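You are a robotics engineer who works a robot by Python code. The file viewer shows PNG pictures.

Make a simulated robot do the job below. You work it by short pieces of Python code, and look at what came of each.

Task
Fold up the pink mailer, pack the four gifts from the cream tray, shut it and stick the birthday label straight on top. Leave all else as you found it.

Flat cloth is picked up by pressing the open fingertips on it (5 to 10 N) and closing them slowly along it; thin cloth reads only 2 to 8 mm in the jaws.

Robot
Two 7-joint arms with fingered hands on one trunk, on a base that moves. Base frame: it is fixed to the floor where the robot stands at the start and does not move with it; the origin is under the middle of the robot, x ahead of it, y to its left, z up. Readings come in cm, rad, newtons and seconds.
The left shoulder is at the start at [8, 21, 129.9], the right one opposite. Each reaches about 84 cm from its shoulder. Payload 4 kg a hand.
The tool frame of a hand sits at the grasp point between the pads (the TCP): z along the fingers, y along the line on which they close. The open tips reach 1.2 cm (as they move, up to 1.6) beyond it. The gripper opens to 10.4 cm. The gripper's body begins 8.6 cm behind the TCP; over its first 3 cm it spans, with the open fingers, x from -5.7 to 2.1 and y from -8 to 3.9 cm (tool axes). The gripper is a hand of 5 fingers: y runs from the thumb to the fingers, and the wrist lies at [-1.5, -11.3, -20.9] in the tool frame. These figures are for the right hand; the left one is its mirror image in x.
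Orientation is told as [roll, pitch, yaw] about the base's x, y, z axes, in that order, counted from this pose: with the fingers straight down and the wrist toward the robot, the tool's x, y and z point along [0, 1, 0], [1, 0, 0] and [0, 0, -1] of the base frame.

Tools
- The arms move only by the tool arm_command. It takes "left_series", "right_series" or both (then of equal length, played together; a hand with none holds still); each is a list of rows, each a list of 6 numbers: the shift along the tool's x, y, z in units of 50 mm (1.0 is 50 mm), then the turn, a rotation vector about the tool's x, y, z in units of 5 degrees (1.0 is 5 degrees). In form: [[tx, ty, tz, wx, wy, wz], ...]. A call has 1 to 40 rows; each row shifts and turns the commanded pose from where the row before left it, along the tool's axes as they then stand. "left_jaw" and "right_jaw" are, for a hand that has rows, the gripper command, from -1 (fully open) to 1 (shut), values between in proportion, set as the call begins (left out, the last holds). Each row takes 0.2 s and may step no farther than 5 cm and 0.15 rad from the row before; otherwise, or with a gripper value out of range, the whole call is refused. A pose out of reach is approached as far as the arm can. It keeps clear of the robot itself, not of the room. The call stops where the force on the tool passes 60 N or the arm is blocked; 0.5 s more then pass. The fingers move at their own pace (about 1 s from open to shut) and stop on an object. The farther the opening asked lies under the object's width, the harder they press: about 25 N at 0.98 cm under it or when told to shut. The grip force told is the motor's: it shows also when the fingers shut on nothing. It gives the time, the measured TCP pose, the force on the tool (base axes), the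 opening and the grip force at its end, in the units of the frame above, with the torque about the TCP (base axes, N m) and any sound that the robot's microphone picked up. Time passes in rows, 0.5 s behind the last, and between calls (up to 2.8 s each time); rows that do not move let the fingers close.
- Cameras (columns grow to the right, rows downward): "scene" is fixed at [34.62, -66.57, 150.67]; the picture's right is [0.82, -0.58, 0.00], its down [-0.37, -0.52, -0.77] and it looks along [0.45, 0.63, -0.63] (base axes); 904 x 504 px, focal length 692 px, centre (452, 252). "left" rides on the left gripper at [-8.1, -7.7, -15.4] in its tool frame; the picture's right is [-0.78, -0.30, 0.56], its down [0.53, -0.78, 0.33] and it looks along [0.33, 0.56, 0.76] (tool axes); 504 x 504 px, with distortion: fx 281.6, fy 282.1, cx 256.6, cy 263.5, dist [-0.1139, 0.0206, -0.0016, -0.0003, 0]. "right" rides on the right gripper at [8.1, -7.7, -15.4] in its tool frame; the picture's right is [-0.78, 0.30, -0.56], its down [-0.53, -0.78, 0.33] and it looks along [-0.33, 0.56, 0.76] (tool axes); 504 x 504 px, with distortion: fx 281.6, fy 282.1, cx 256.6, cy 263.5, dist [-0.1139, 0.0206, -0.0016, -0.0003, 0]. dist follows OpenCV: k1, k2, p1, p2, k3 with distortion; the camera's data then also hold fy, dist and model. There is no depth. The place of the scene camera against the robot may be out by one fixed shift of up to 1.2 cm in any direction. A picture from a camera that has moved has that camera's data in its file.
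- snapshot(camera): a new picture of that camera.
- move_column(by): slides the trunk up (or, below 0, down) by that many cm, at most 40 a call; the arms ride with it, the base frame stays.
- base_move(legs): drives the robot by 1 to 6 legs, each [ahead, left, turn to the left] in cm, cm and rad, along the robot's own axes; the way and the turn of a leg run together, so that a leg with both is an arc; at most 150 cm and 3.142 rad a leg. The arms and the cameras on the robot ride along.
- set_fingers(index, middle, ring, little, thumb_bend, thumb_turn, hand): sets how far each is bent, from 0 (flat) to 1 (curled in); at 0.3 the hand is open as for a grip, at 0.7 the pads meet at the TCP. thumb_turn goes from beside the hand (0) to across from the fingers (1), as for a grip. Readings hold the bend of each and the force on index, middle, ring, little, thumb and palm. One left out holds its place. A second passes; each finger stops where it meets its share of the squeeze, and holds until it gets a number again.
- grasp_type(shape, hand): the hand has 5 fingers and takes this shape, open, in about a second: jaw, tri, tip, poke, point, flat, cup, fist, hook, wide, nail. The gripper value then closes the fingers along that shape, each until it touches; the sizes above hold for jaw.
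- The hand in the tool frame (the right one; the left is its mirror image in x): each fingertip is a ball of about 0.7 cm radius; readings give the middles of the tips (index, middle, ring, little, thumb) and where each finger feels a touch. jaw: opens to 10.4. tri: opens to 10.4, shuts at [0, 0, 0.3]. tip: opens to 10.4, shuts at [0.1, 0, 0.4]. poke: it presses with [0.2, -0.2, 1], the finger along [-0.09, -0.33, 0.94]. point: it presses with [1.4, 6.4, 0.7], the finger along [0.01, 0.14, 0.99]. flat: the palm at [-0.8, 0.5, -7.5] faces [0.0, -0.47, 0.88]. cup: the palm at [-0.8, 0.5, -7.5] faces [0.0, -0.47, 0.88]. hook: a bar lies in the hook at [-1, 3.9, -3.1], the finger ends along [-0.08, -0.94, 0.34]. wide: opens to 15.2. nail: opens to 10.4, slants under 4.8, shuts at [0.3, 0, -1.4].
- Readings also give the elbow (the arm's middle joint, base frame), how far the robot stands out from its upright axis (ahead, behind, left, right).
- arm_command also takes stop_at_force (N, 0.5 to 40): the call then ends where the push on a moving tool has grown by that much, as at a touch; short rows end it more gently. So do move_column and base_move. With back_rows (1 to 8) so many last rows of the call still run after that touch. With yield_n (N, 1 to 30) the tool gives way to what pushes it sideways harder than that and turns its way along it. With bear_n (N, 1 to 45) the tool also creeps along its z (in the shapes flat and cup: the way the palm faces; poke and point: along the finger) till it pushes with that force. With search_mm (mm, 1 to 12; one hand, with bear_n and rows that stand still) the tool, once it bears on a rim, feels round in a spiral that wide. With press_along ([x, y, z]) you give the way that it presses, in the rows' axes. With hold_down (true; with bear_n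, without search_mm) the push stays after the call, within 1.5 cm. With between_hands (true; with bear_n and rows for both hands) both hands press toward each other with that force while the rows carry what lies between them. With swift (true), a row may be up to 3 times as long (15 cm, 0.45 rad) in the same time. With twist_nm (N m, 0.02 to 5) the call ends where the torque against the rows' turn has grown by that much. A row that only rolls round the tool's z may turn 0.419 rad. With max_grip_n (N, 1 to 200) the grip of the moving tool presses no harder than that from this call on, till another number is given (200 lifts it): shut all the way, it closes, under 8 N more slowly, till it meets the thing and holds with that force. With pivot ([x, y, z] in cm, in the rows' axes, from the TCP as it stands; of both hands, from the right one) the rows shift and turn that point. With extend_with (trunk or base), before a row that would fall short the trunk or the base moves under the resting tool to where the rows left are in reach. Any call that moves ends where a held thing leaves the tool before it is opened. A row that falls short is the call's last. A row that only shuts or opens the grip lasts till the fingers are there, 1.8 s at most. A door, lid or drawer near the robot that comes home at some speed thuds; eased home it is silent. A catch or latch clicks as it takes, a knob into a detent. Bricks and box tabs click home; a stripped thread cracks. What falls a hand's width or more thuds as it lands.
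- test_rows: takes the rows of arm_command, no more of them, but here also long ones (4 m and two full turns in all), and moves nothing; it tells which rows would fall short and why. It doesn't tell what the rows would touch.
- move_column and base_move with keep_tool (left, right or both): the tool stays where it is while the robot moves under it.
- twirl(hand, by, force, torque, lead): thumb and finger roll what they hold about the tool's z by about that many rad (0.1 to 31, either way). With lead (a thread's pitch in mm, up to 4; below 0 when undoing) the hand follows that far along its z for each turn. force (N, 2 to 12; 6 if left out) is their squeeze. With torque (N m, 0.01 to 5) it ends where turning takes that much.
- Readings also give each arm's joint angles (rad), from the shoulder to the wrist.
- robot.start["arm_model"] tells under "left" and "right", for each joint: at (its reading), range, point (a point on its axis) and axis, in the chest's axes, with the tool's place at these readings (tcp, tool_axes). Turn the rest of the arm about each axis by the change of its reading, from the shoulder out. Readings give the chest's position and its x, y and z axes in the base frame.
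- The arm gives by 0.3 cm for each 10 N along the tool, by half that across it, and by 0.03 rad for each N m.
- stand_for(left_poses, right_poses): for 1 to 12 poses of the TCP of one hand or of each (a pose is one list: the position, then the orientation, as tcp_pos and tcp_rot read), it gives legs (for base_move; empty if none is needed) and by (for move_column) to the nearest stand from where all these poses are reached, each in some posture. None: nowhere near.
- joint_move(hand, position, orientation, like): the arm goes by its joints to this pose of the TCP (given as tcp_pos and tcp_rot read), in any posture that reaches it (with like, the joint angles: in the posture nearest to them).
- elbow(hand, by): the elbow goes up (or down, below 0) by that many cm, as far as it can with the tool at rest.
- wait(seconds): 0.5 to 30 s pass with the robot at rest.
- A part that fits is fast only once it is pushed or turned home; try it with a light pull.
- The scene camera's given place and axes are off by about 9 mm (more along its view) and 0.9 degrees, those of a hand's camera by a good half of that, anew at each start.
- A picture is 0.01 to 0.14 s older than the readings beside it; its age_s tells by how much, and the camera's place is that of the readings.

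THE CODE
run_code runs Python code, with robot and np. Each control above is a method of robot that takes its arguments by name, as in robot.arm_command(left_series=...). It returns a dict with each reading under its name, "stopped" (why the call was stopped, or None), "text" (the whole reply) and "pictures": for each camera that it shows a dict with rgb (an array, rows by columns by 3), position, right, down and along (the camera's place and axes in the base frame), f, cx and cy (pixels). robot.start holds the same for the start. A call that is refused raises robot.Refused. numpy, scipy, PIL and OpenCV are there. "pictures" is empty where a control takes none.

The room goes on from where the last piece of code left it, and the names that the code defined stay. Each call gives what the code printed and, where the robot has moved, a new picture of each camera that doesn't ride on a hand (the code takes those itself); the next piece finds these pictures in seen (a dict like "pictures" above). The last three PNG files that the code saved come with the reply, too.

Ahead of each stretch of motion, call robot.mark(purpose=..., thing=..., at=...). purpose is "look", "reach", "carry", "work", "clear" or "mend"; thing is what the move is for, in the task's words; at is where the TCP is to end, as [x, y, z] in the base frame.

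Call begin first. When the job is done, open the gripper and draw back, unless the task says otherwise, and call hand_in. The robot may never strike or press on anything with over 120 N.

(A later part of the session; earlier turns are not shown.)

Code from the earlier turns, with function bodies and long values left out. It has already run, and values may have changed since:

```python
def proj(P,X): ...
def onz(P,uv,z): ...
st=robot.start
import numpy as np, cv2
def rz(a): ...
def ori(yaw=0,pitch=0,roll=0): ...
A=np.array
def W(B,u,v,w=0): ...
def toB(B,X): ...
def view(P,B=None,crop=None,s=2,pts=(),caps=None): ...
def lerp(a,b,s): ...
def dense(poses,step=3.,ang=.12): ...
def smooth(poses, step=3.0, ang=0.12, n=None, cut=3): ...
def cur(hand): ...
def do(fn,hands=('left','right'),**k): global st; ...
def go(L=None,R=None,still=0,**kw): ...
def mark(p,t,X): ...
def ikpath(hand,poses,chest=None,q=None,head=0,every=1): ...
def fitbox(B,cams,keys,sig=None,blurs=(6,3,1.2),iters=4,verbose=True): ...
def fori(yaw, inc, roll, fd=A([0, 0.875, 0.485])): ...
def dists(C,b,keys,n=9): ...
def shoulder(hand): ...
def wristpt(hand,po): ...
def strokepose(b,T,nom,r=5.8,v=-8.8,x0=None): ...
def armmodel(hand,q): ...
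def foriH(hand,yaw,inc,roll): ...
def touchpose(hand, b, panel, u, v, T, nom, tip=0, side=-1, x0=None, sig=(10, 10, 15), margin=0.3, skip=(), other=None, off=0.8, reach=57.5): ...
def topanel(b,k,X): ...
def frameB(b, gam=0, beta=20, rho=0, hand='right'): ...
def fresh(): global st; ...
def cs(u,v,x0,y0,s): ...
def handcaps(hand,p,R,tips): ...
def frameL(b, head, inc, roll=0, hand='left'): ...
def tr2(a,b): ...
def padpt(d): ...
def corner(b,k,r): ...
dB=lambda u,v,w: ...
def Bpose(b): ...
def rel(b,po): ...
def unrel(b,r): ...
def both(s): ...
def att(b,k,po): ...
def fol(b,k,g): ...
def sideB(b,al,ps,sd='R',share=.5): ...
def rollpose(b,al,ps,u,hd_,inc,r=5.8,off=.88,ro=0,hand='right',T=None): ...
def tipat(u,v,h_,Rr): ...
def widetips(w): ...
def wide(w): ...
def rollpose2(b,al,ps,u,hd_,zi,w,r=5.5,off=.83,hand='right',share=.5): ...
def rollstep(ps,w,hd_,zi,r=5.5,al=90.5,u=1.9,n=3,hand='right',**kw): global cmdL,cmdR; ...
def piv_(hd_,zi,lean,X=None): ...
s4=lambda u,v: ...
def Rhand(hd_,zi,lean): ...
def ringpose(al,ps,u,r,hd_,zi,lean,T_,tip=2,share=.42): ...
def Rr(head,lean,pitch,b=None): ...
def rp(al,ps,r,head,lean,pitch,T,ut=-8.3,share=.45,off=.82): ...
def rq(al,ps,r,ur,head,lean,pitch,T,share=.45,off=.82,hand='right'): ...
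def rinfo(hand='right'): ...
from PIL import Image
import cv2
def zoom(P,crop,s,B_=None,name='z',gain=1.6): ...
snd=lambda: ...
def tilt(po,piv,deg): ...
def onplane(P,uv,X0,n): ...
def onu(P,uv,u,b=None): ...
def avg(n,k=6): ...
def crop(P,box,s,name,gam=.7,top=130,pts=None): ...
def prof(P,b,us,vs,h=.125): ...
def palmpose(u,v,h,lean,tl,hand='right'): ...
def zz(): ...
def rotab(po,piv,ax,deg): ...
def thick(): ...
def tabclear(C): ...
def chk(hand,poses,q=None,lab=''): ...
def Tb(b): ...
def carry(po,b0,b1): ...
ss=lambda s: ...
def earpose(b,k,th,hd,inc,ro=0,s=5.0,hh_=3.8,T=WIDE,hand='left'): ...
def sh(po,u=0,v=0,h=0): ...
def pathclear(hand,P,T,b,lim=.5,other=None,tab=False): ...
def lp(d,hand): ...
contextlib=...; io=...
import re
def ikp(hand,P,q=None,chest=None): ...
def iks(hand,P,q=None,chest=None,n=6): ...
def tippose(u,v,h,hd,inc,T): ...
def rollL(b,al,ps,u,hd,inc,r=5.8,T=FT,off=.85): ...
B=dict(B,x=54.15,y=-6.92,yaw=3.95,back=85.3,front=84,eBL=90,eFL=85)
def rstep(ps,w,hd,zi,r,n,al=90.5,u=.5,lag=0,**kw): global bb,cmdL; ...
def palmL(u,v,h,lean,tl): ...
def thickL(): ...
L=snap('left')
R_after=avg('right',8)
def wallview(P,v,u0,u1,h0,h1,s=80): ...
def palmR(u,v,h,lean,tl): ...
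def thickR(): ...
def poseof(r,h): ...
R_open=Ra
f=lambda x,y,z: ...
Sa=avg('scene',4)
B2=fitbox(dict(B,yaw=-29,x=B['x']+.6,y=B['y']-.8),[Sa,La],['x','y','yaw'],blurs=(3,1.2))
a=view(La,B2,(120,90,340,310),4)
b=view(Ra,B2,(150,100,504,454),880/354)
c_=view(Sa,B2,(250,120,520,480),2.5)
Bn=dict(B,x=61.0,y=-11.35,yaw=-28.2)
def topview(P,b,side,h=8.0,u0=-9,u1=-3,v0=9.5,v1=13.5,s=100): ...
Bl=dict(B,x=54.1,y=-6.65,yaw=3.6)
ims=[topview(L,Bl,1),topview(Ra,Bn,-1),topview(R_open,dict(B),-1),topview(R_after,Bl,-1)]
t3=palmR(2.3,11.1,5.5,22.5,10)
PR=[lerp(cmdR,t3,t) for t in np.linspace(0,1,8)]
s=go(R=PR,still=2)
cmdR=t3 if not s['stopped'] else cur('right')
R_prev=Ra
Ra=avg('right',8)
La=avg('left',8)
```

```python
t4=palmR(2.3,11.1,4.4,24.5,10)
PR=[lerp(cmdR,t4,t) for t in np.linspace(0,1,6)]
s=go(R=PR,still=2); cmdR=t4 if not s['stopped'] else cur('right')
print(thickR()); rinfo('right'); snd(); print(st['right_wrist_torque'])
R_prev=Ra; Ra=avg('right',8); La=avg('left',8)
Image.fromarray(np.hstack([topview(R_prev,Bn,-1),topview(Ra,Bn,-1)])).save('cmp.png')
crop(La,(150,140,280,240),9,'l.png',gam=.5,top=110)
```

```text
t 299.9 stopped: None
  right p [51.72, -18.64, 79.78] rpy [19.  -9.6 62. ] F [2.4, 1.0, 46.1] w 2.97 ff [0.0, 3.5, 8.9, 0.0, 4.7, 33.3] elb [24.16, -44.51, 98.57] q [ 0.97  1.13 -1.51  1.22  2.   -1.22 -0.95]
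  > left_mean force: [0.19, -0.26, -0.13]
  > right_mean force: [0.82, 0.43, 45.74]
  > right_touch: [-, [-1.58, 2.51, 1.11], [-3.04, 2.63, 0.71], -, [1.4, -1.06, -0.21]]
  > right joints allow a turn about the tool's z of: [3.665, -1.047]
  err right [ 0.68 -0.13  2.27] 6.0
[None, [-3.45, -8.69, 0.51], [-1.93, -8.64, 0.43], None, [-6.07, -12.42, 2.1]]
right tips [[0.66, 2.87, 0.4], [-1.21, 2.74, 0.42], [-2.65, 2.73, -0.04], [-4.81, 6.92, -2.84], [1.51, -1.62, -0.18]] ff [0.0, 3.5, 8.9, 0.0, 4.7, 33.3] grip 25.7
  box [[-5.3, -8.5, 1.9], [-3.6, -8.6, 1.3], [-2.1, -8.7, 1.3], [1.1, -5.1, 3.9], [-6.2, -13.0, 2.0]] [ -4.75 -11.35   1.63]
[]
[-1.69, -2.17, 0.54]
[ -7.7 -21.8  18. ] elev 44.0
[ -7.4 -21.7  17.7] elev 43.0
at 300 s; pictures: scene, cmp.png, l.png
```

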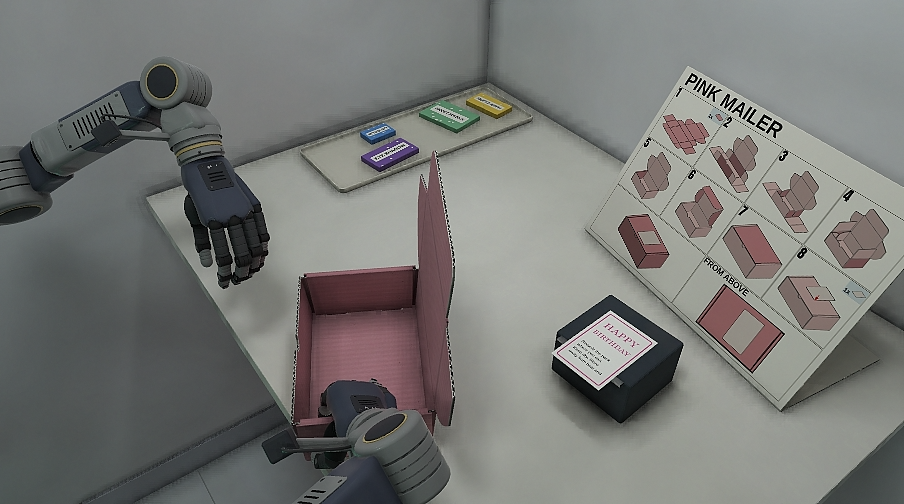

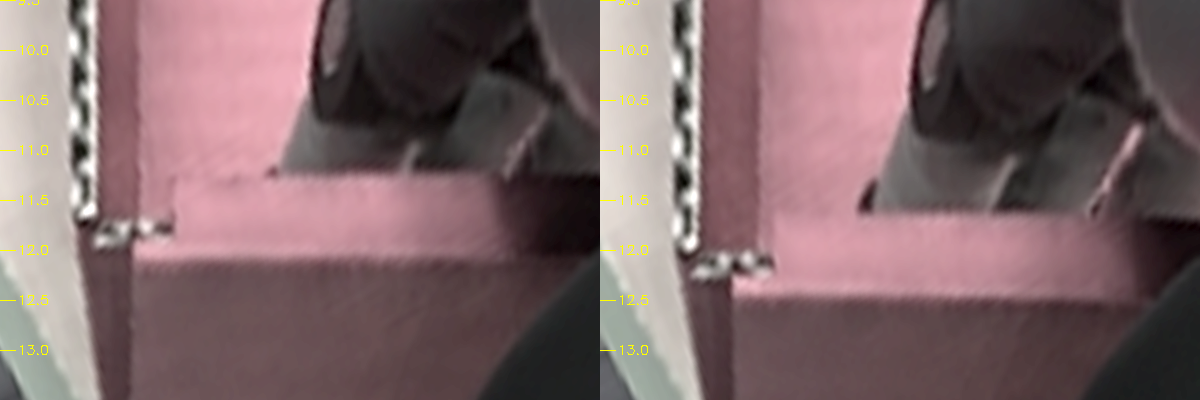

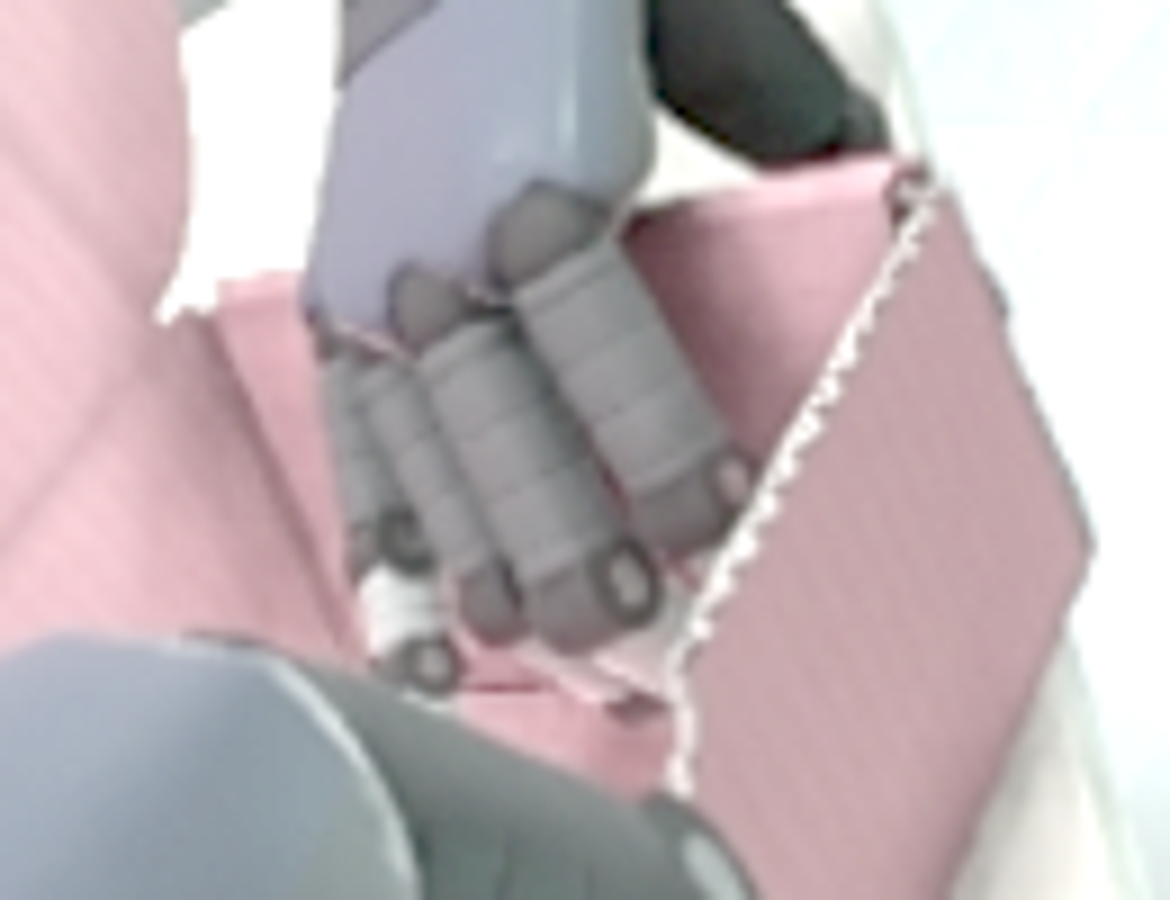

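```python
t5=palmR(2.3,11.1,8.9,17,8)
PR=[lerp(cmdR,t5,t) for t in (0,.15,.33,.52,.7,.85,.95,1)]
s=go(R=PR,max_grip_n=16); cmdR=t5 if not s['stopped'] else cur('right')
print(thickR()); rinfo('right'); snd()
R_prev=Ra; Ra=avg('right',8); La=avg('left',8)
Image.fromarray(np.hstack([topview(R_prev,Bn,-1),topview(Ra,Bn,-1)])).save('cmp.png')
crop(La,(150,140,280,240),9,'l.png',gam=.5,top=110)
```

```text
t 302.7 stopped: None
  right p [51.78, -19.05, 80.97] rpy [16.9 -7.6 62.1] F [0.4, 0.0, -1.2] w 2.42 ff [0.8, 0.1, 0.0, 0.0, 0.8, 0.0] elb [23.56, -45.41, 100.0] q [ 1.    1.18 -1.52  1.3   1.96 -1.2  -0.88]
  > right_touch: [[0.54, 2.19, 0.61], -, -, -, [1.38, -0.16, -0.33]]
  > right joints allow a turn about the tool's z of: [4.014, -1.396]
  err right [ 0.19  0.02 -0.09] 0.4
[[-5.08, -9.43, 2.69], None, None, None, [-5.76, -11.88, 3.51]]
right tips [[0.47, 2.76, 0.55], [-1.12, 2.75, 0.36], [-2.67, 2.87, -0.13], [-4.86, 6.96, -2.92], [1.42, -0.95, -0.48]] ff [0.8, 0.1, 0.0, 0.0, 0.8, 0.0] grip 0.8
  box [[-5.0, -8.9, 2.8], [-3.4, -8.9, 2.5], [-1.8, -8.9, 2.6], [1.4, -5.3, 5.1], [-5.8, -12.7, 3.6]] [ -4.52 -11.7    2.82]
[]
[ -7.4 -21.7  17.7] elev 43.0
[ -7.8 -21.5  19.5] elev 48.0
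at 303 s; pictures: scene, cmp.png, l.png
```

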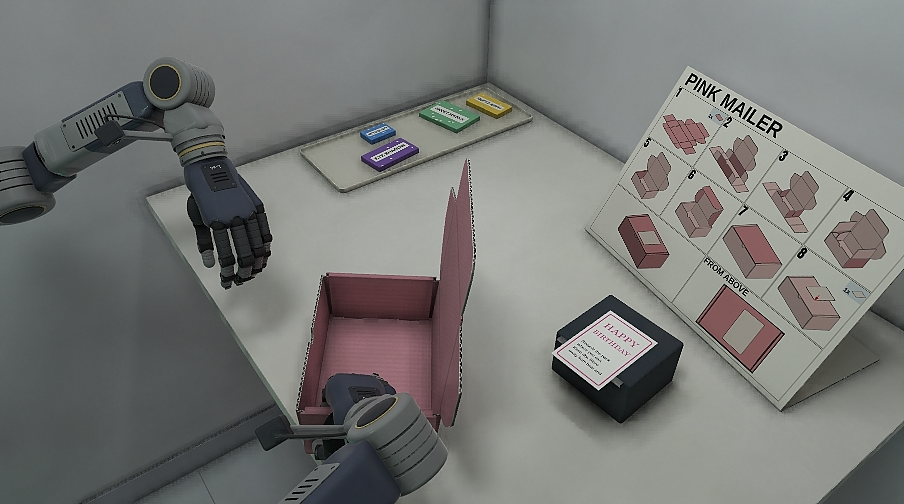

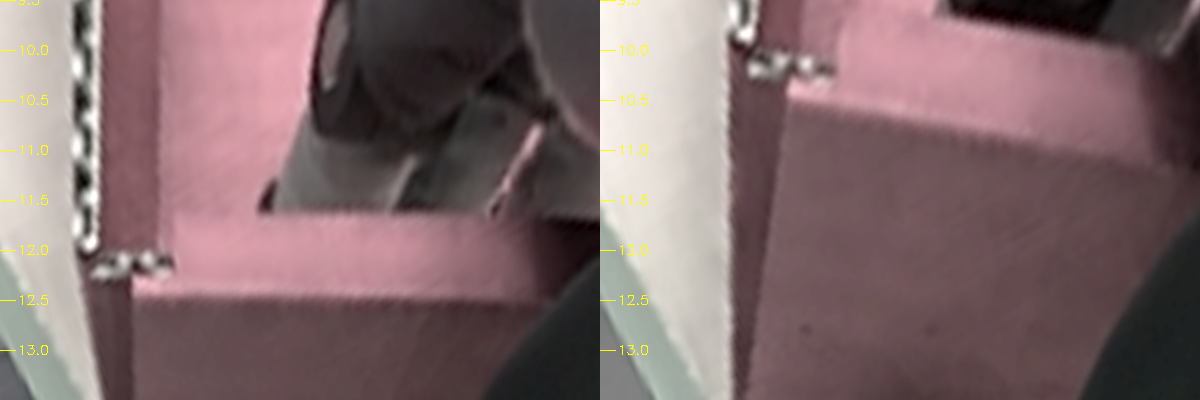

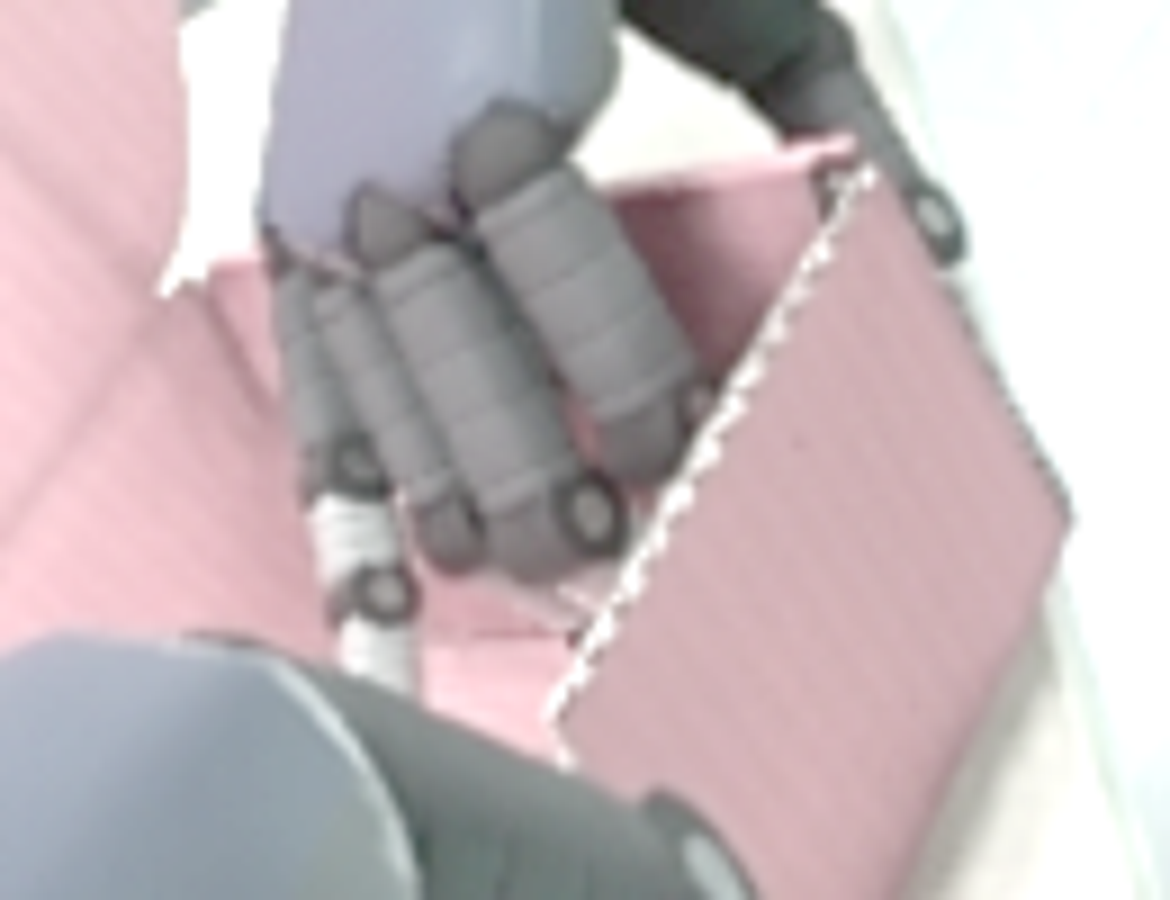

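```python
s=do('set_fingers',hands=('right',),hand='right',index=.74,middle=.675,ring=.67,thumb_bend=.71,thumb_turn=1.0,little=.12)
print(thickR()); rinfo('right'); snd(); print(st['right_bend'])
Ra=avg('right',8); La=avg('left',8); Sa=avg('scene',4)
B2=fitbox(dict(Bn,yaw=-33,x=62,y=-12),[Sa,La],['x','y','yaw'],blurs=(6,3,1.2))
a=view(La,B2,(120,90,340,310),4); b=view(Ra,B2,(150,100,504,454),880/354)
Image.fromarray(np.hstack([a,b[:880]])).save('v.png')
Image.fromarray(topview(Ra,B2,-1)).save('cmp.png')
```

```text
t 303.8 stopped: None
  right p [51.76, -19.03, 80.94] rpy [16.9 -7.6 62.1] F [0.3, 0.3, -0.4] w 1.51 ff [0.1, 2.3, 0.4, 0.0, 2.5, 0.0] elb [23.56, -45.41, 100.0] q [ 1.    1.18 -1.52  1.3   1.96 -1.2  -0.88]
  > left_mean force: [0.02, -0.04, -0.24]
  > right_mean force: [0.12, -0.18, -0.31]
  > right_touch: [-, [-1.07, 1.38, 0.6], [-2.72, 1.2, 0.05], -, [0.38, -0.05, 0.07]]
[None, [-3.61, -10.25, 2.09], [-1.89, -10.54, 2.12], None, [-4.93, -11.72, 2.83]]
right tips [[0.74, 2.28, 0.6], [-1.22, 1.88, 0.62], [-2.8, 1.81, 0.07], [-4.86, 6.96, -2.92], [0.47, -0.64, 0.05]] ff [0.1, 2.3, 0.4, 0.0, 2.5, 0.0] grip 2.6
  box [[-5.3, -9.3, 2.7], [-3.4, -9.8, 2.1], [-1.8, -9.9, 2.2], [1.3, -5.3, 5.1], [-5.0, -12.3, 2.8]] [ -4.55 -11.69   2.79]
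[]
[0.56, 0.59, 0.62, 0.1, 0.62, 1.0]
fit {'x': (62.79, 0.04), 'y': (-12.34, 0.04), 'yaw': (-34.24, 0.13)} res 36.6
[ -7.5 -22.4  19.4] elev 46.0
at 304 s; pictures: scene, v.png, cmp.png
```

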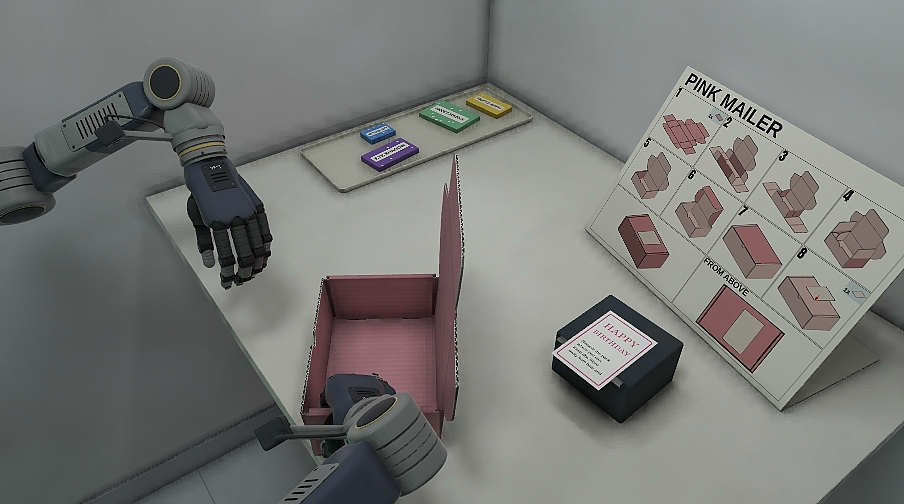

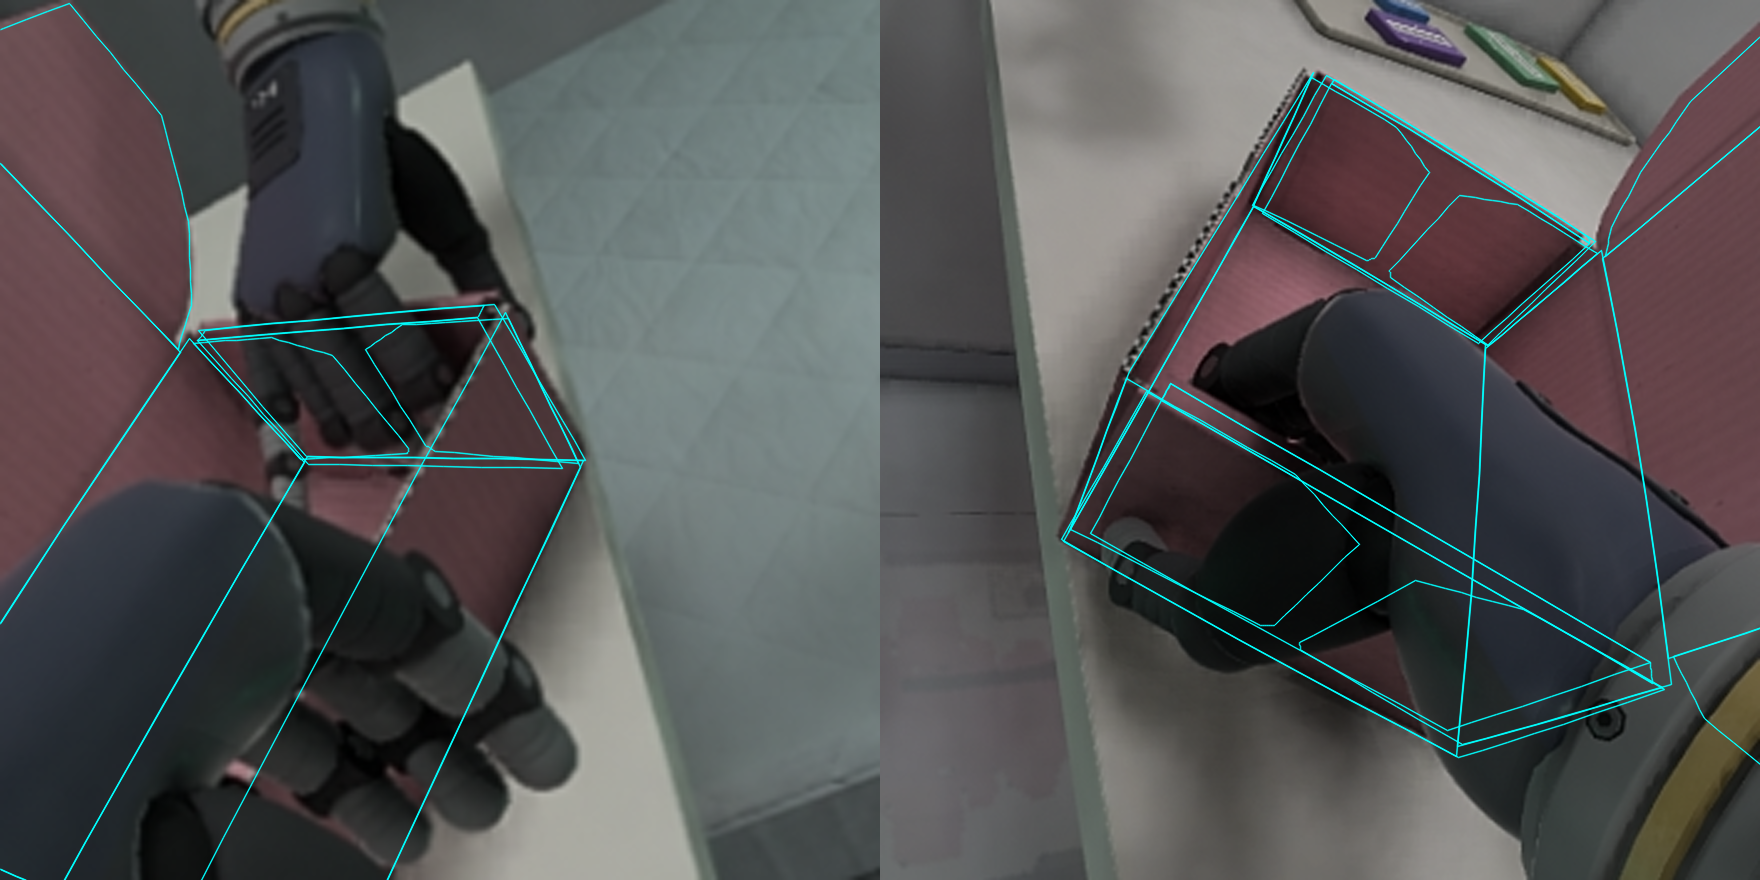

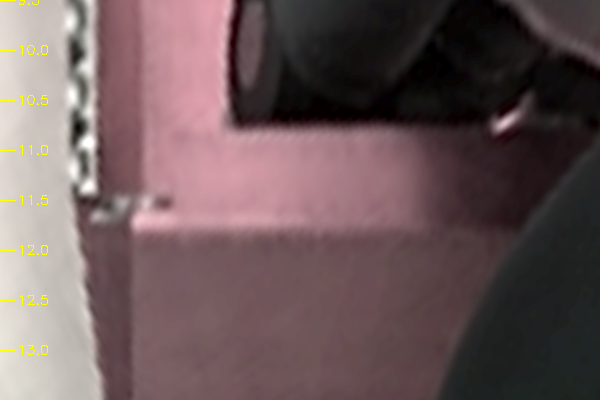

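```python
Bn=dict(B2)
s=do('set_fingers',hands=('right',),hand='right',index=.72,middle=.68,ring=.68,thumb_bend=.67,thumb_turn=1.0,little=.12)
def thickB(b):
    pm,Rm=cur('right'); return [None if t is None else np.round(toB(b,pm+Rm@A(t)),2).tolist() for t in st['right_touch']]
print(thickB(Bn)); print(st['right_fingertips'],st['right_finger forces']); snd(); print(st['right_bend'])
Ra=avg('right',8); La=avg('left',8); Sa=avg('scene',4)
B2=fitbox(dict(Bn),[Sa,La],['x','y','yaw'],blurs=(3,1.2)); print(thickB(B2))
Image.fromarray(topview(Ra,B2,-1)).save('cmp.png')
crop(La,(150,140,280,240),9,'l.png',gam=.5,top=110)
```

```text
t 305.5 stopped: None
  right p [51.75, -19.05, 80.99] rpy [16.9 -7.4 62.1] F [-0.3, -0.7, -0.1] w 1.07 ff [2.8, 0.0, 1.3, 0.0, 4.0, 0.0] elb [23.68, -45.39, 99.95] q [ 1.    1.18 -1.52  1.3   1.96 -1.2  -0.88]
  > left_mean force: [0.13, -0.11, -0.07]
  > right_mean force: [-0.01, 0.22, 0.07]
  > right_touch: [[0.63, 0.52, 0.32], -, [-2.57, 0.16, -0.11], -, [0.21, -0.91, 0.31]]
[[-6.1, -11.3, 2.79], None, [-2.9, -11.24, 2.22], None, [-5.55, -12.66, 2.49]]
[[0.58, 1.08, 0.23], [-1.05, 1.23, 0.46], [-2.78, 0.68, -0.09], [-4.86, 6.96, -2.92], [0.18, -1.51, 0.4]] [2.8, 0.0, 1.3, 0.0, 4.0, 0.0]
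[]
[0.68, 0.64, 0.7, 0.1, 0.66, 1.0]
fit {'x': (62.41, 0.04), 'y': (-13.16, 0.04), 'yaw': (-35.28, 0.14)} res 53.7
[[-6.06, -10.53, 2.79], None, [-2.86, -10.41, 2.22], None, [-5.48, -11.87, 2.49]]
[ -7.3 -21.8  19.4] elev 48.0
at 306 s; pictures: scene, cmp.png, l.png
```

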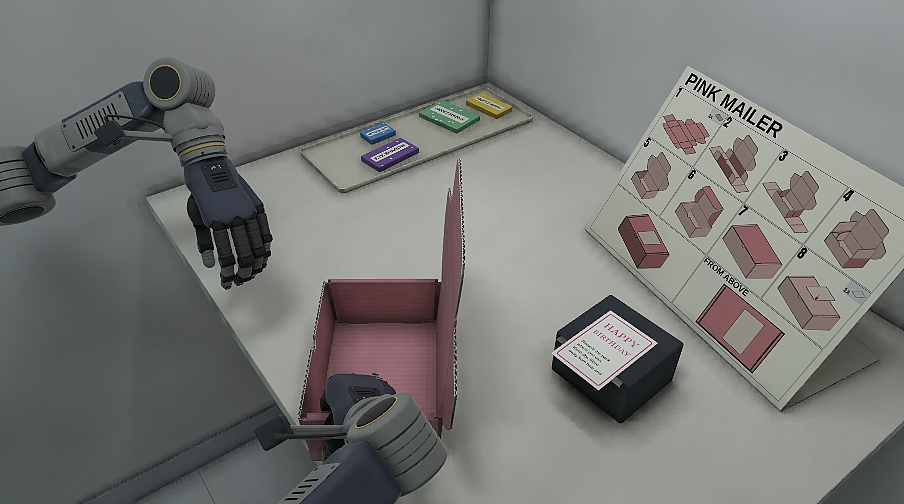

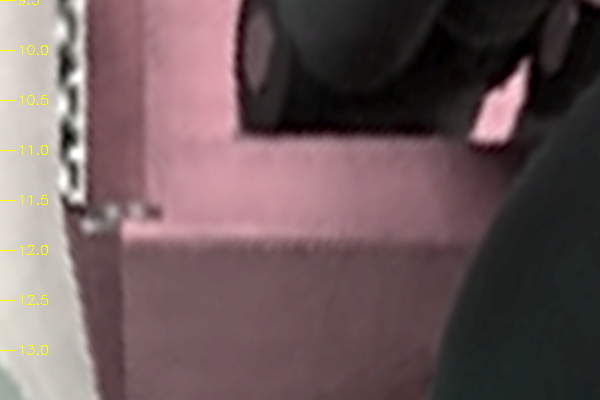

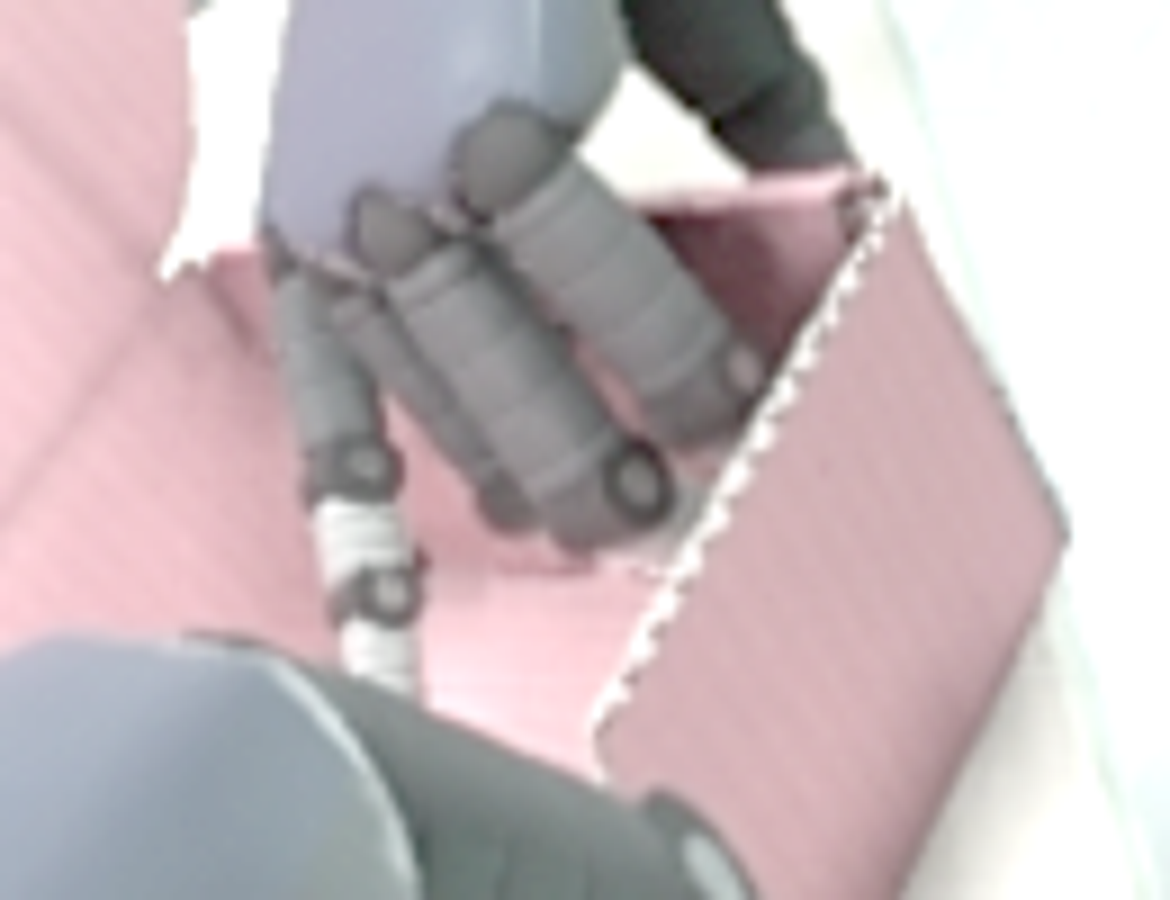

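```python
Bn=dict(B2)
s=do('set_fingers',hands=('right',),hand='right',index=.78,middle=.70,ring=.68,thumb_bend=.71,thumb_turn=1.0,little=.12)
print(thickB(Bn)); print(st['right_fingertips'],st['right_finger forces']); snd(); print(st['right_bend'])
Ra=avg('right',8); La=avg('left',8); Sa=avg('scene',4)
B2=fitbox(dict(Bn),[Sa,La],['x','y','yaw'],blurs=(3,1.2)); print(thickB(B2))
Image.fromarray(topview(Ra,B2,-1)).save('cmp.png')
crop(La,(150,140,280,240),9,'l.png',gam=.5,top=110)
```

```text
t 306.4 stopped: None
  right p [51.75, -19.04, 80.99] rpy [16.9 -7.4 62.1] F [1.4, 0.2, -0.6] w 0.67 ff [4.9, 3.6, 0.8, 0.0, 8.9, 0.0] elb [23.68, -45.39, 99.95] q [ 1.    1.18 -1.52  1.3   1.96 -1.2  -0.88]
  > left_mean force: [-0.14, 0.06, 0.03]
  > right_mean force: [-0.02, 0.07, -0.34]
  > right_touch: [[0.66, 0.45, 0.23], [-1.18, 0.36, 0.33], [-2.72, 0.42, -0.05], -, [-0.18, -0.64, 0.49]]
[[-6.05, -10.6, 2.87], [-4.34, -10.39, 2.23], [-2.77, -10.12, 2.16], None, [-5.2, -11.52, 2.24]]
[[0.7, 0.8, 0.34], [-1.23, 0.91, 0.41], [-2.67, 0.99, 0.11], [-4.86, 6.96, -2.92], [-0.2, -1.1, 0.28]] [4.9, 3.6, 0.8, 0.0, 8.9, 0.0]
[]
[0.7, 0.68, 0.68, 0.1, 0.69, 1.0]
fit {'x': (62.15, 0.04), 'y': (-11.36, 0.06), 'yaw': (-28.33, 0.17)} res 545.3
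[[-6.21, -11.24, 2.87], [-4.48, -11.24, 2.23], [-2.89, -11.16, 2.16], None, [-5.47, -12.26, 2.24]]
[ -8.8 -22.1  19.5] elev 47.0
at 306 s; pictures: scene, cmp.png, l.png
```

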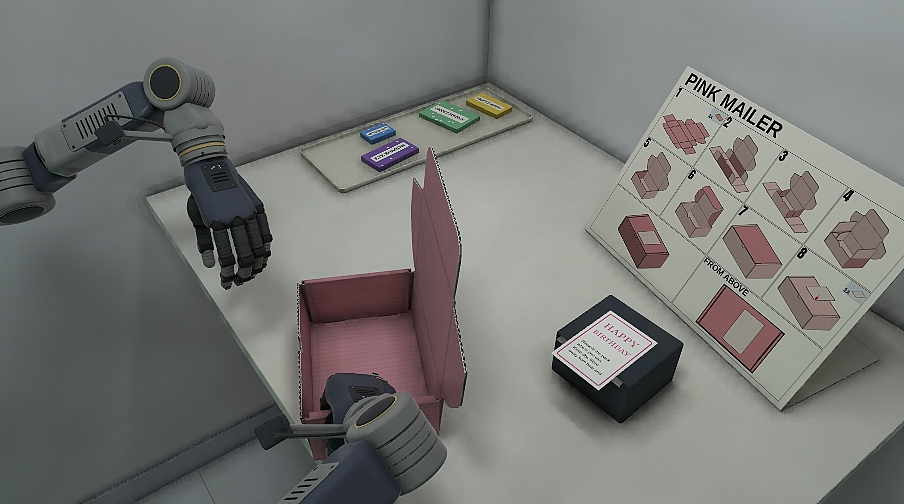

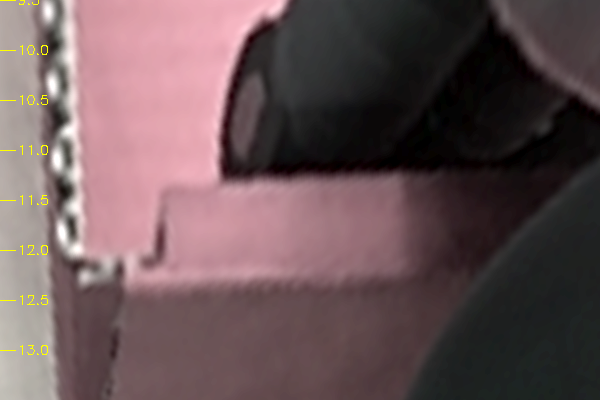

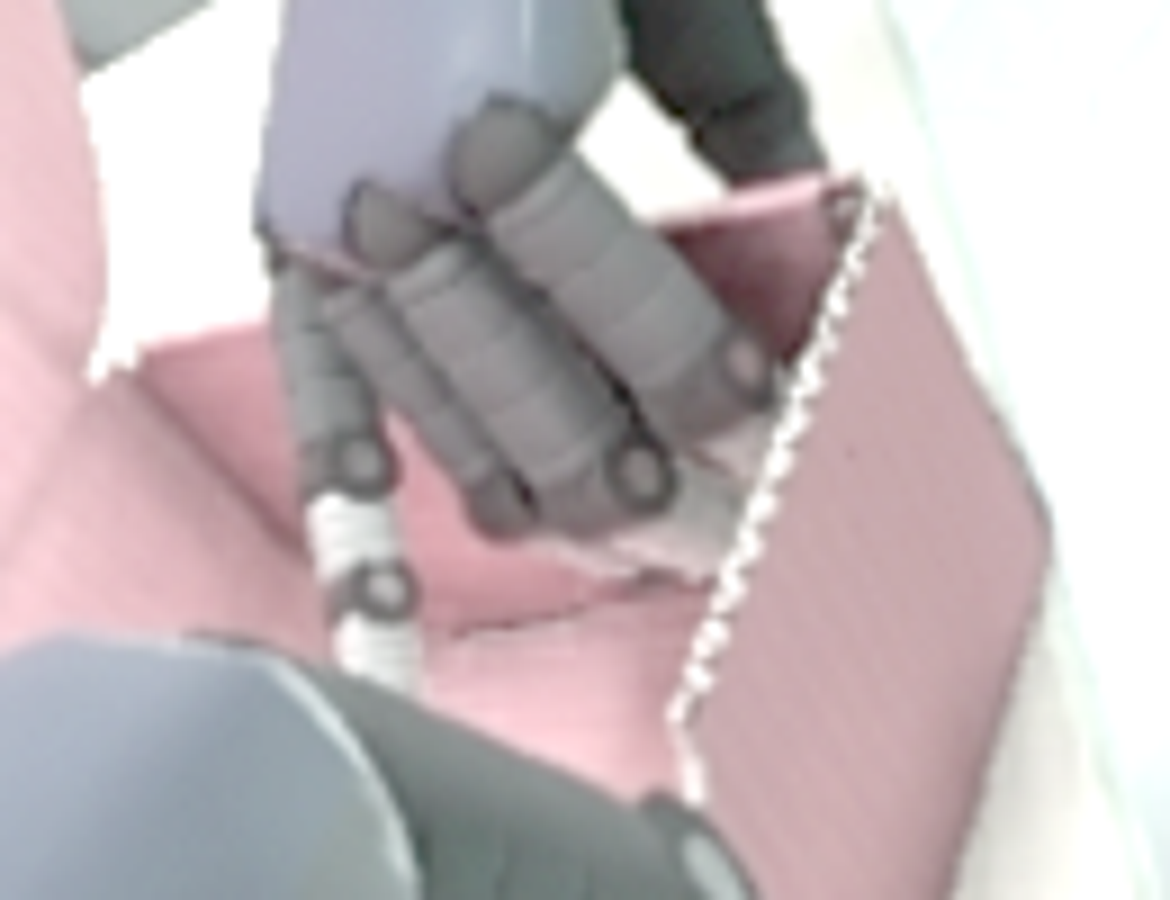

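```python
ta=palmR(2.3,11.55,8.3,17.5,11); tb=palmR(2.3,11.45,5.9,21.5,10.5)
print(np.round(toB(B,cmdR[0]),2),np.round(toB(B,ta[0]),2),np.round(toB(B,tb[0]),2))
PR=[lerp(cmdR,ta,t) for t in (0,.33,.66,1)]+[lerp(ta,tb,t) for t in np.linspace(0,1,9)[1:]]
mark('work','pink mailer: right inner wall tabs',tb[0])
s=go(R=PR,still=2); cmdR=tb if not s['stopped'] else cur('right')
print(thickR()); rinfo('right'); snd(); print(st['right_wrist_torque'])
Ra=avg('right',8); La=avg('left',8)
Bn=dict(B2,yaw=-26)
Image.fromarray(topview(Ra,Bn,-1)).save('cmp.png')
crop(La,(150,140,280,240),9,'l.png',gam=.5,top=110)
```

```text
[ -4.69 -11.79   2.91] [ -4.75 -11.83   2.35] [ -5.14 -11.8    0.46]
t 309.1 stopped: None
  right p [51.64, -19.09, 80.24] rpy [ 18.6 -10.4  61.4] F [0.1, -2.6, 30.7] w 0.63 ff [5.3, 2.8, 0.0, 9.1, 11.5, 12.7] elb [23.04, -45.12, 98.97] q [ 1.    1.15 -1.52  1.25  2.01 -1.2  -0.94]
  > left_mean force: [-0.69, -0.16, 0.37]
  > right_mean force: [0.73, -2.52, 30.79]
  > right_touch: [[0.71, 0.29, 0.23], [-1.15, 0.22, 0.29], -, [-5.01, 1.56, -7.82], [0.05, -0.57, 0.46]]
  > right joints allow a turn about the tool's z of: [3.84, -1.222]
  > heard: click, click
  err right [ 0.47 -0.2   1.63] 3.5
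[[-5.36, -11.45, 2.15], [-3.61, -11.53, 1.5], None, [2.62, -11.82, 8.09], [-4.86, -12.26, 1.57]]
right tips [[0.71, 0.81, 0.23], [-1.23, 0.72, 0.37], [-2.57, 0.98, -0.03], [-4.95, 7.16, -3.09], [0.0, -1.16, 0.42]] ff [5.3, 2.8, 0.0, 9.1, 11.5, 12.7] grip 20.7
  box [[-5.3, -10.9, 2.2], [-3.5, -11.0, 1.5], [-2.1, -10.9, 1.5], [1.5, -5.4, 4.7], [-4.8, -12.8, 1.5]] [ -4.63 -11.79   2.09]
['heard: click, click']
[-0.75, -1.19, 0.08]
[ -9.4 -22.5  18.2] elev 42.0
at 309 s; pictures: scene, cmp.png, l.png
```

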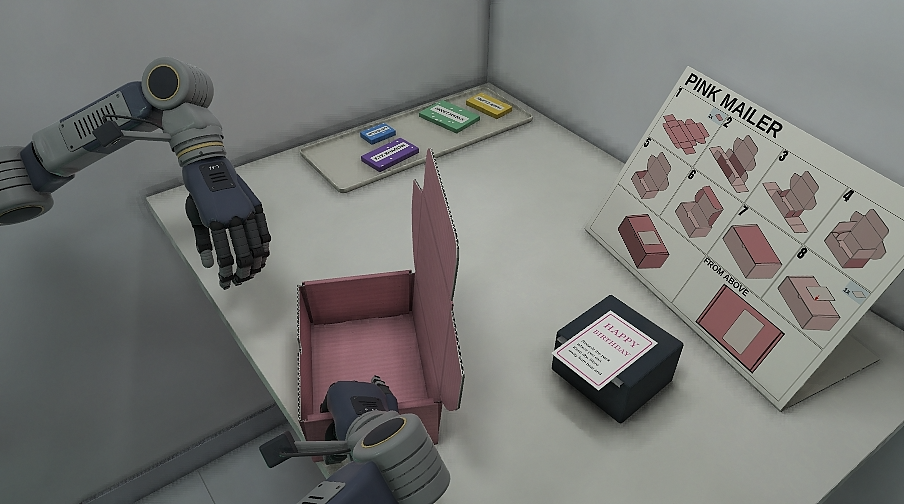

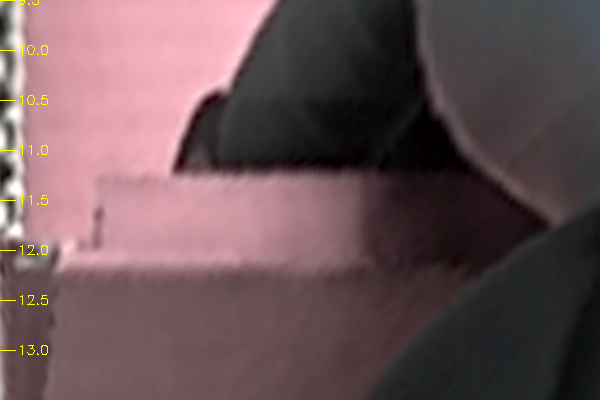

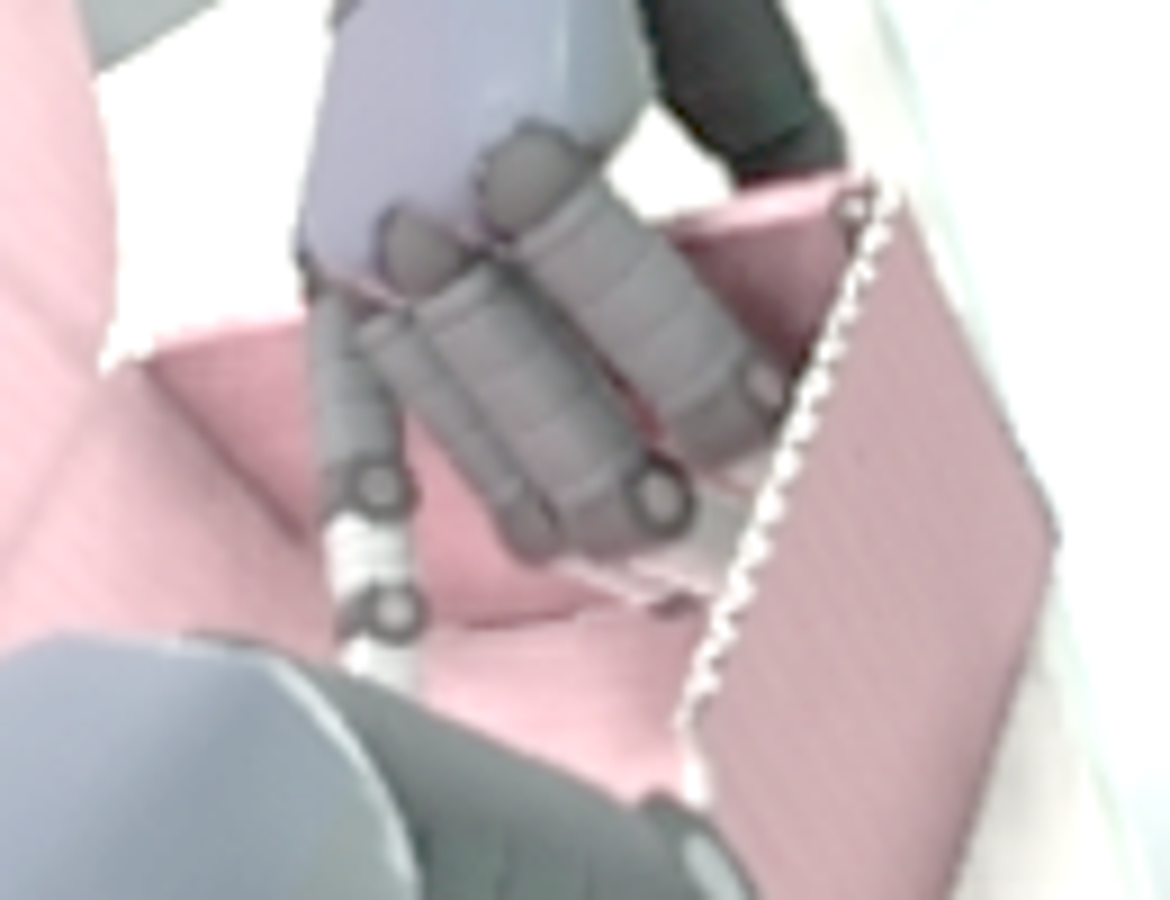

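```python
B.update(x=62.0,y=-10.8,yaw=-26.0)
print(thickR())
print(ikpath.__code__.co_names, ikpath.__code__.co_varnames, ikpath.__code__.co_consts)
def ikq(hand,P,q,chest,head=0):
    f=io.StringIO()
    with contextlib.redirect_stdout(f): ikpath(hand,P,q=q,chest=chest,head=head,every=1)
    out=[]
    for l in f.getvalue().strip().split('\n'):
        n=[float(x) for x in re.findall(r'-?\d+\.?\d*',l)]
        if len(n)>=15: out.append(n[1:15])
    return A(out)
q0=A(st['left_joint angles'])
# left hand from where it is to a hover pose (in today's frame)
h0=(A([48,31,92.]),ori(8))
P=smooth([cur('left'),(A([48,20,94.]),ori(-45)),h0])
o=ikq('left',P,q0,None); print(o[::3])
```

```text
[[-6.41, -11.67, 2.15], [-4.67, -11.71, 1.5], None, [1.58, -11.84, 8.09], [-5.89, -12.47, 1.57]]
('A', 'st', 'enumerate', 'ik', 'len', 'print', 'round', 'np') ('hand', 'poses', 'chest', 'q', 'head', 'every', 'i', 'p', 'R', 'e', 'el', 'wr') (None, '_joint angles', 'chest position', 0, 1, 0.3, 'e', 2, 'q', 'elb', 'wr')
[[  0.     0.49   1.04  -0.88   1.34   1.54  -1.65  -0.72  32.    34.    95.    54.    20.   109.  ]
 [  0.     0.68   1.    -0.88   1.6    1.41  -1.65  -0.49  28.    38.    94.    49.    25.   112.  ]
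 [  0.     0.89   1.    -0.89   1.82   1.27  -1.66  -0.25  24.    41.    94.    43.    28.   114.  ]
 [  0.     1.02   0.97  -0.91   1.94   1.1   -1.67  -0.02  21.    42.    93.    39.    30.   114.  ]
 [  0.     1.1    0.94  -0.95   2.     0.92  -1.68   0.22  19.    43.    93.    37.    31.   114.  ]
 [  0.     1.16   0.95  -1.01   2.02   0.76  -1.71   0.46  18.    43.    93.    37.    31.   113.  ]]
at 309 s; pictures: none, as the robot has not moved
```

```python
B.update(x=61.2,y=-11.4,yaw=-26.0)
def trip(Bp,pick,pyaw,place,qyaw):
    g=A([*pick,79.2]); Rg=ori(pyaw)
    X=W(Bp,*place); Rq=ori(Bp['yaw']+qyaw)
    via=(A([min(pick[0]-3,Bp['x']-1),27,92.]),ori((pyaw+Bp['yaw']+qyaw)/2))
    return [(g+[0,0,7],Rg),(g,Rg),(g+[0,0,9],Rg),via,(X+[0,0,11],Rq),(X,Rq),(X+[0,0,11],Rq),via]
for base,cz,head in (((50,3),125,0),((52,4),127,0),((46,6),124,-15),((44,8),122,-25)):
    Bp=dict(B,x=85,y=-1,yaw=1)
    ch=A([base[0],base[1],cz])
    q=A([0.1,.3,0,1.9,0,-1.3,0]); print(base,cz,head)
    for nm,pk,py,pl,qy in (('yel',(119.8,37.3),9,(0,-5.6,1.2),-90),('grn',(109.7,38.2),12,(-.3,3.2,1.2),0),('blu',(94.4,40),8,(0,-5.6,2.6),0),('pur',(92.3,32.7),8,(0,3,2.6),-90)):
        P=dense(trip(Bp,pk,py,pl,qy),3,.15)
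        o=ikq('left',P,q,ch,np.radians(head)); q=o[-1,1:8]
        print('  ',nm,'err',o[:,0].max(),'elb y',o[:,9].min(),o[:,9].max(),'x',o[:,8].min(),o[:,8].max(),'z',o[:,10].min(),'q4',o[:,4].min(),o[:,4].max(),'q6',o[:,6].min(),o[:,6].max(),'q1',o[:,1].min(),o[:,1].max(),'q7',o[:,7].min(),o[:,7].max())
print([ (j['range']) for j in robot.start['arm_model']['left']['joints']] if 'joints' in robot.start['arm_model']['left'] else robot.start['arm_model']['left'])
```

```text
(50, 3) 125 0
   yel err 0.01 elb y 23.0 29.0 x 55.0 80.0 z 95.0 q4 0.41 2.17 q6 -1.85 -0.69 q1 -0.2 0.54 q7 -0.98 -0.13
   grn err 0.01 elb y 20.0 29.0 x 47.0 71.0 z 95.0 q4 1.08 2.35 q6 -1.69 -0.94 q1 -0.14 0.38 q7 -0.13 0.92
   blu err 0.02 elb y 19.0 26.0 x 47.0 70.0 z 95.0 q4 1.52 2.36 q6 -1.84 -1.09 q1 -0.41 0.56 q7 -0.48 1.33
   pur err 0.01 elb y 21.0 26.0 x 53.0 65.0 z 95.0 q4 1.62 2.16 q6 -1.85 -1.04 q1 0.06 0.69 q7 -1.14 -0.2
(52, 4) 127 0
   yel err 0.0 elb y 22.0 29.0 x 53.0 80.0 z 97.0 q4 0.53 2.2 q6 -1.76 -0.7 q1 -0.18 0.48 q7 -1.04 -0.12
   grn err 0.03 elb y 20.0 30.0 x 45.0 71.0 z 97.0 q4 1.13 2.36 q6 -1.69 -0.9 q1 0.24 0.47 q7 -0.16 1.03
   blu err 0.03 elb y 20.0 54.0 x 45.0 74.0 z 97.0 q4 1.47 2.36 q6 -1.85 -1.03 q1 -0.32 1.46 q7 -0.51 1.52
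   pur err 0.03 elb y 31.0 55.0 x 63.0 89.0 z 114.0 q4 1.62 2.19 q6 -0.84 0.02 q1 0.17 1.42 q7 0.54 1.49
(46, 6) 124 -15
   yel err 1.59 elb y 23.0 32.0 x 54.0 80.0 z 94.0 q4 0.05 2.1 q6 -1.79 -0.52 q1 -0.36 0.41 q7 -0.92 -0.04
   grn err 0.01 elb y 25.0 30.0 x 49.0 71.0 z 94.0 q4 0.95 2.27 q6 -1.7 -0.92 q1 -0.48 0.19 q7 -0.06 0.98
   blu err 0.0 elb y 19.0 28.0 x 49.0 66.0 z 94.0 q4 1.37 2.27 q6 -1.77 -1.09 q1 -0.65 0.29 q7 -0.34 1.22
   pur err 0.0 elb y 26.0 28.0 x 52.0 65.0 z 94.0 q4 1.48 2.09 q6 -1.8 -1.06 q1 -0.23 0.39 q7 -1.1 -0.05
(44, 8) 122 -25
   yel err 3.65 elb y 23.0 33.0 x 55.0 79.0 z 92.0 q4 0.05 2.08 q6 -1.81 -0.52 q1 -0.44 0.36 q7 -0.91 0.03
   grn err 0.01 elb y 24.0 31.0 x 51.0 71.0 z 92.0 q4 0.92 2.24 q6 -1.73 -0.95 q1 -0.62 0.12 q7 -0.02 0.96
   blu err 0.02 elb y 18.0 30.0 x 51.0 65.0 z 92.0 q4 1.3 2.24 q6 -1.79 -1.14 q1 -0.74 0.19 q7 -0.25 1.17
   pur err 0.0 elb y 26.0 30.0 x 52.0 65.0 z 92.0 q4 1.42 2.08 q6 -1.83 -1.13 q1 -0.35 0.29 q7 -1.07 0.01
{'at': [-0.00314, 0.55327, -0.01676, 1.71007, -0.00349, -1.6167, 0.01902], 'range': [[-1.8675, 1.8675], [-1.15192, 2.16421], [-2.56563, 2.56563], [0.03491, 2.56563], [-2.86234, 2.86234], [-2.00713, 2.00713], [-3.00197, 3.00197]], 'point': [[7.71, 21.01, 7.02], [7.72, 21.01, 0.02], [12.47, 21.0, -7.62], [21.84, 21.0, -26.52], [27.94, 20.82, -18.84], [43.6, 20.44, -5.78], [47.83, 20.44, -11.36]], 'axis': [[-0.0021, 0.0001, 1.0], [-0.0032, -1.0, 0.0001], [-0.5273, 0.0018, 0.8497], [-0.0175, -0.9998, -0.0088], [-0.768, 0.0191, -0.6401], [-0.0153, -0.9998, -0.0114], [-0.6043, 0.0001, 0.7967]], 'slides': [False, False, False, False, False, False, False], 'tcp': [55.02, 18.93, -26.67], 'tool_axes': [[0.0001, 1.0, -0.0001], [1.0, -0.0001, 0.0031], [0.0031, -0.0001, -1.0]]}
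at 309 s; pictures: none, as the robot has not moved
```

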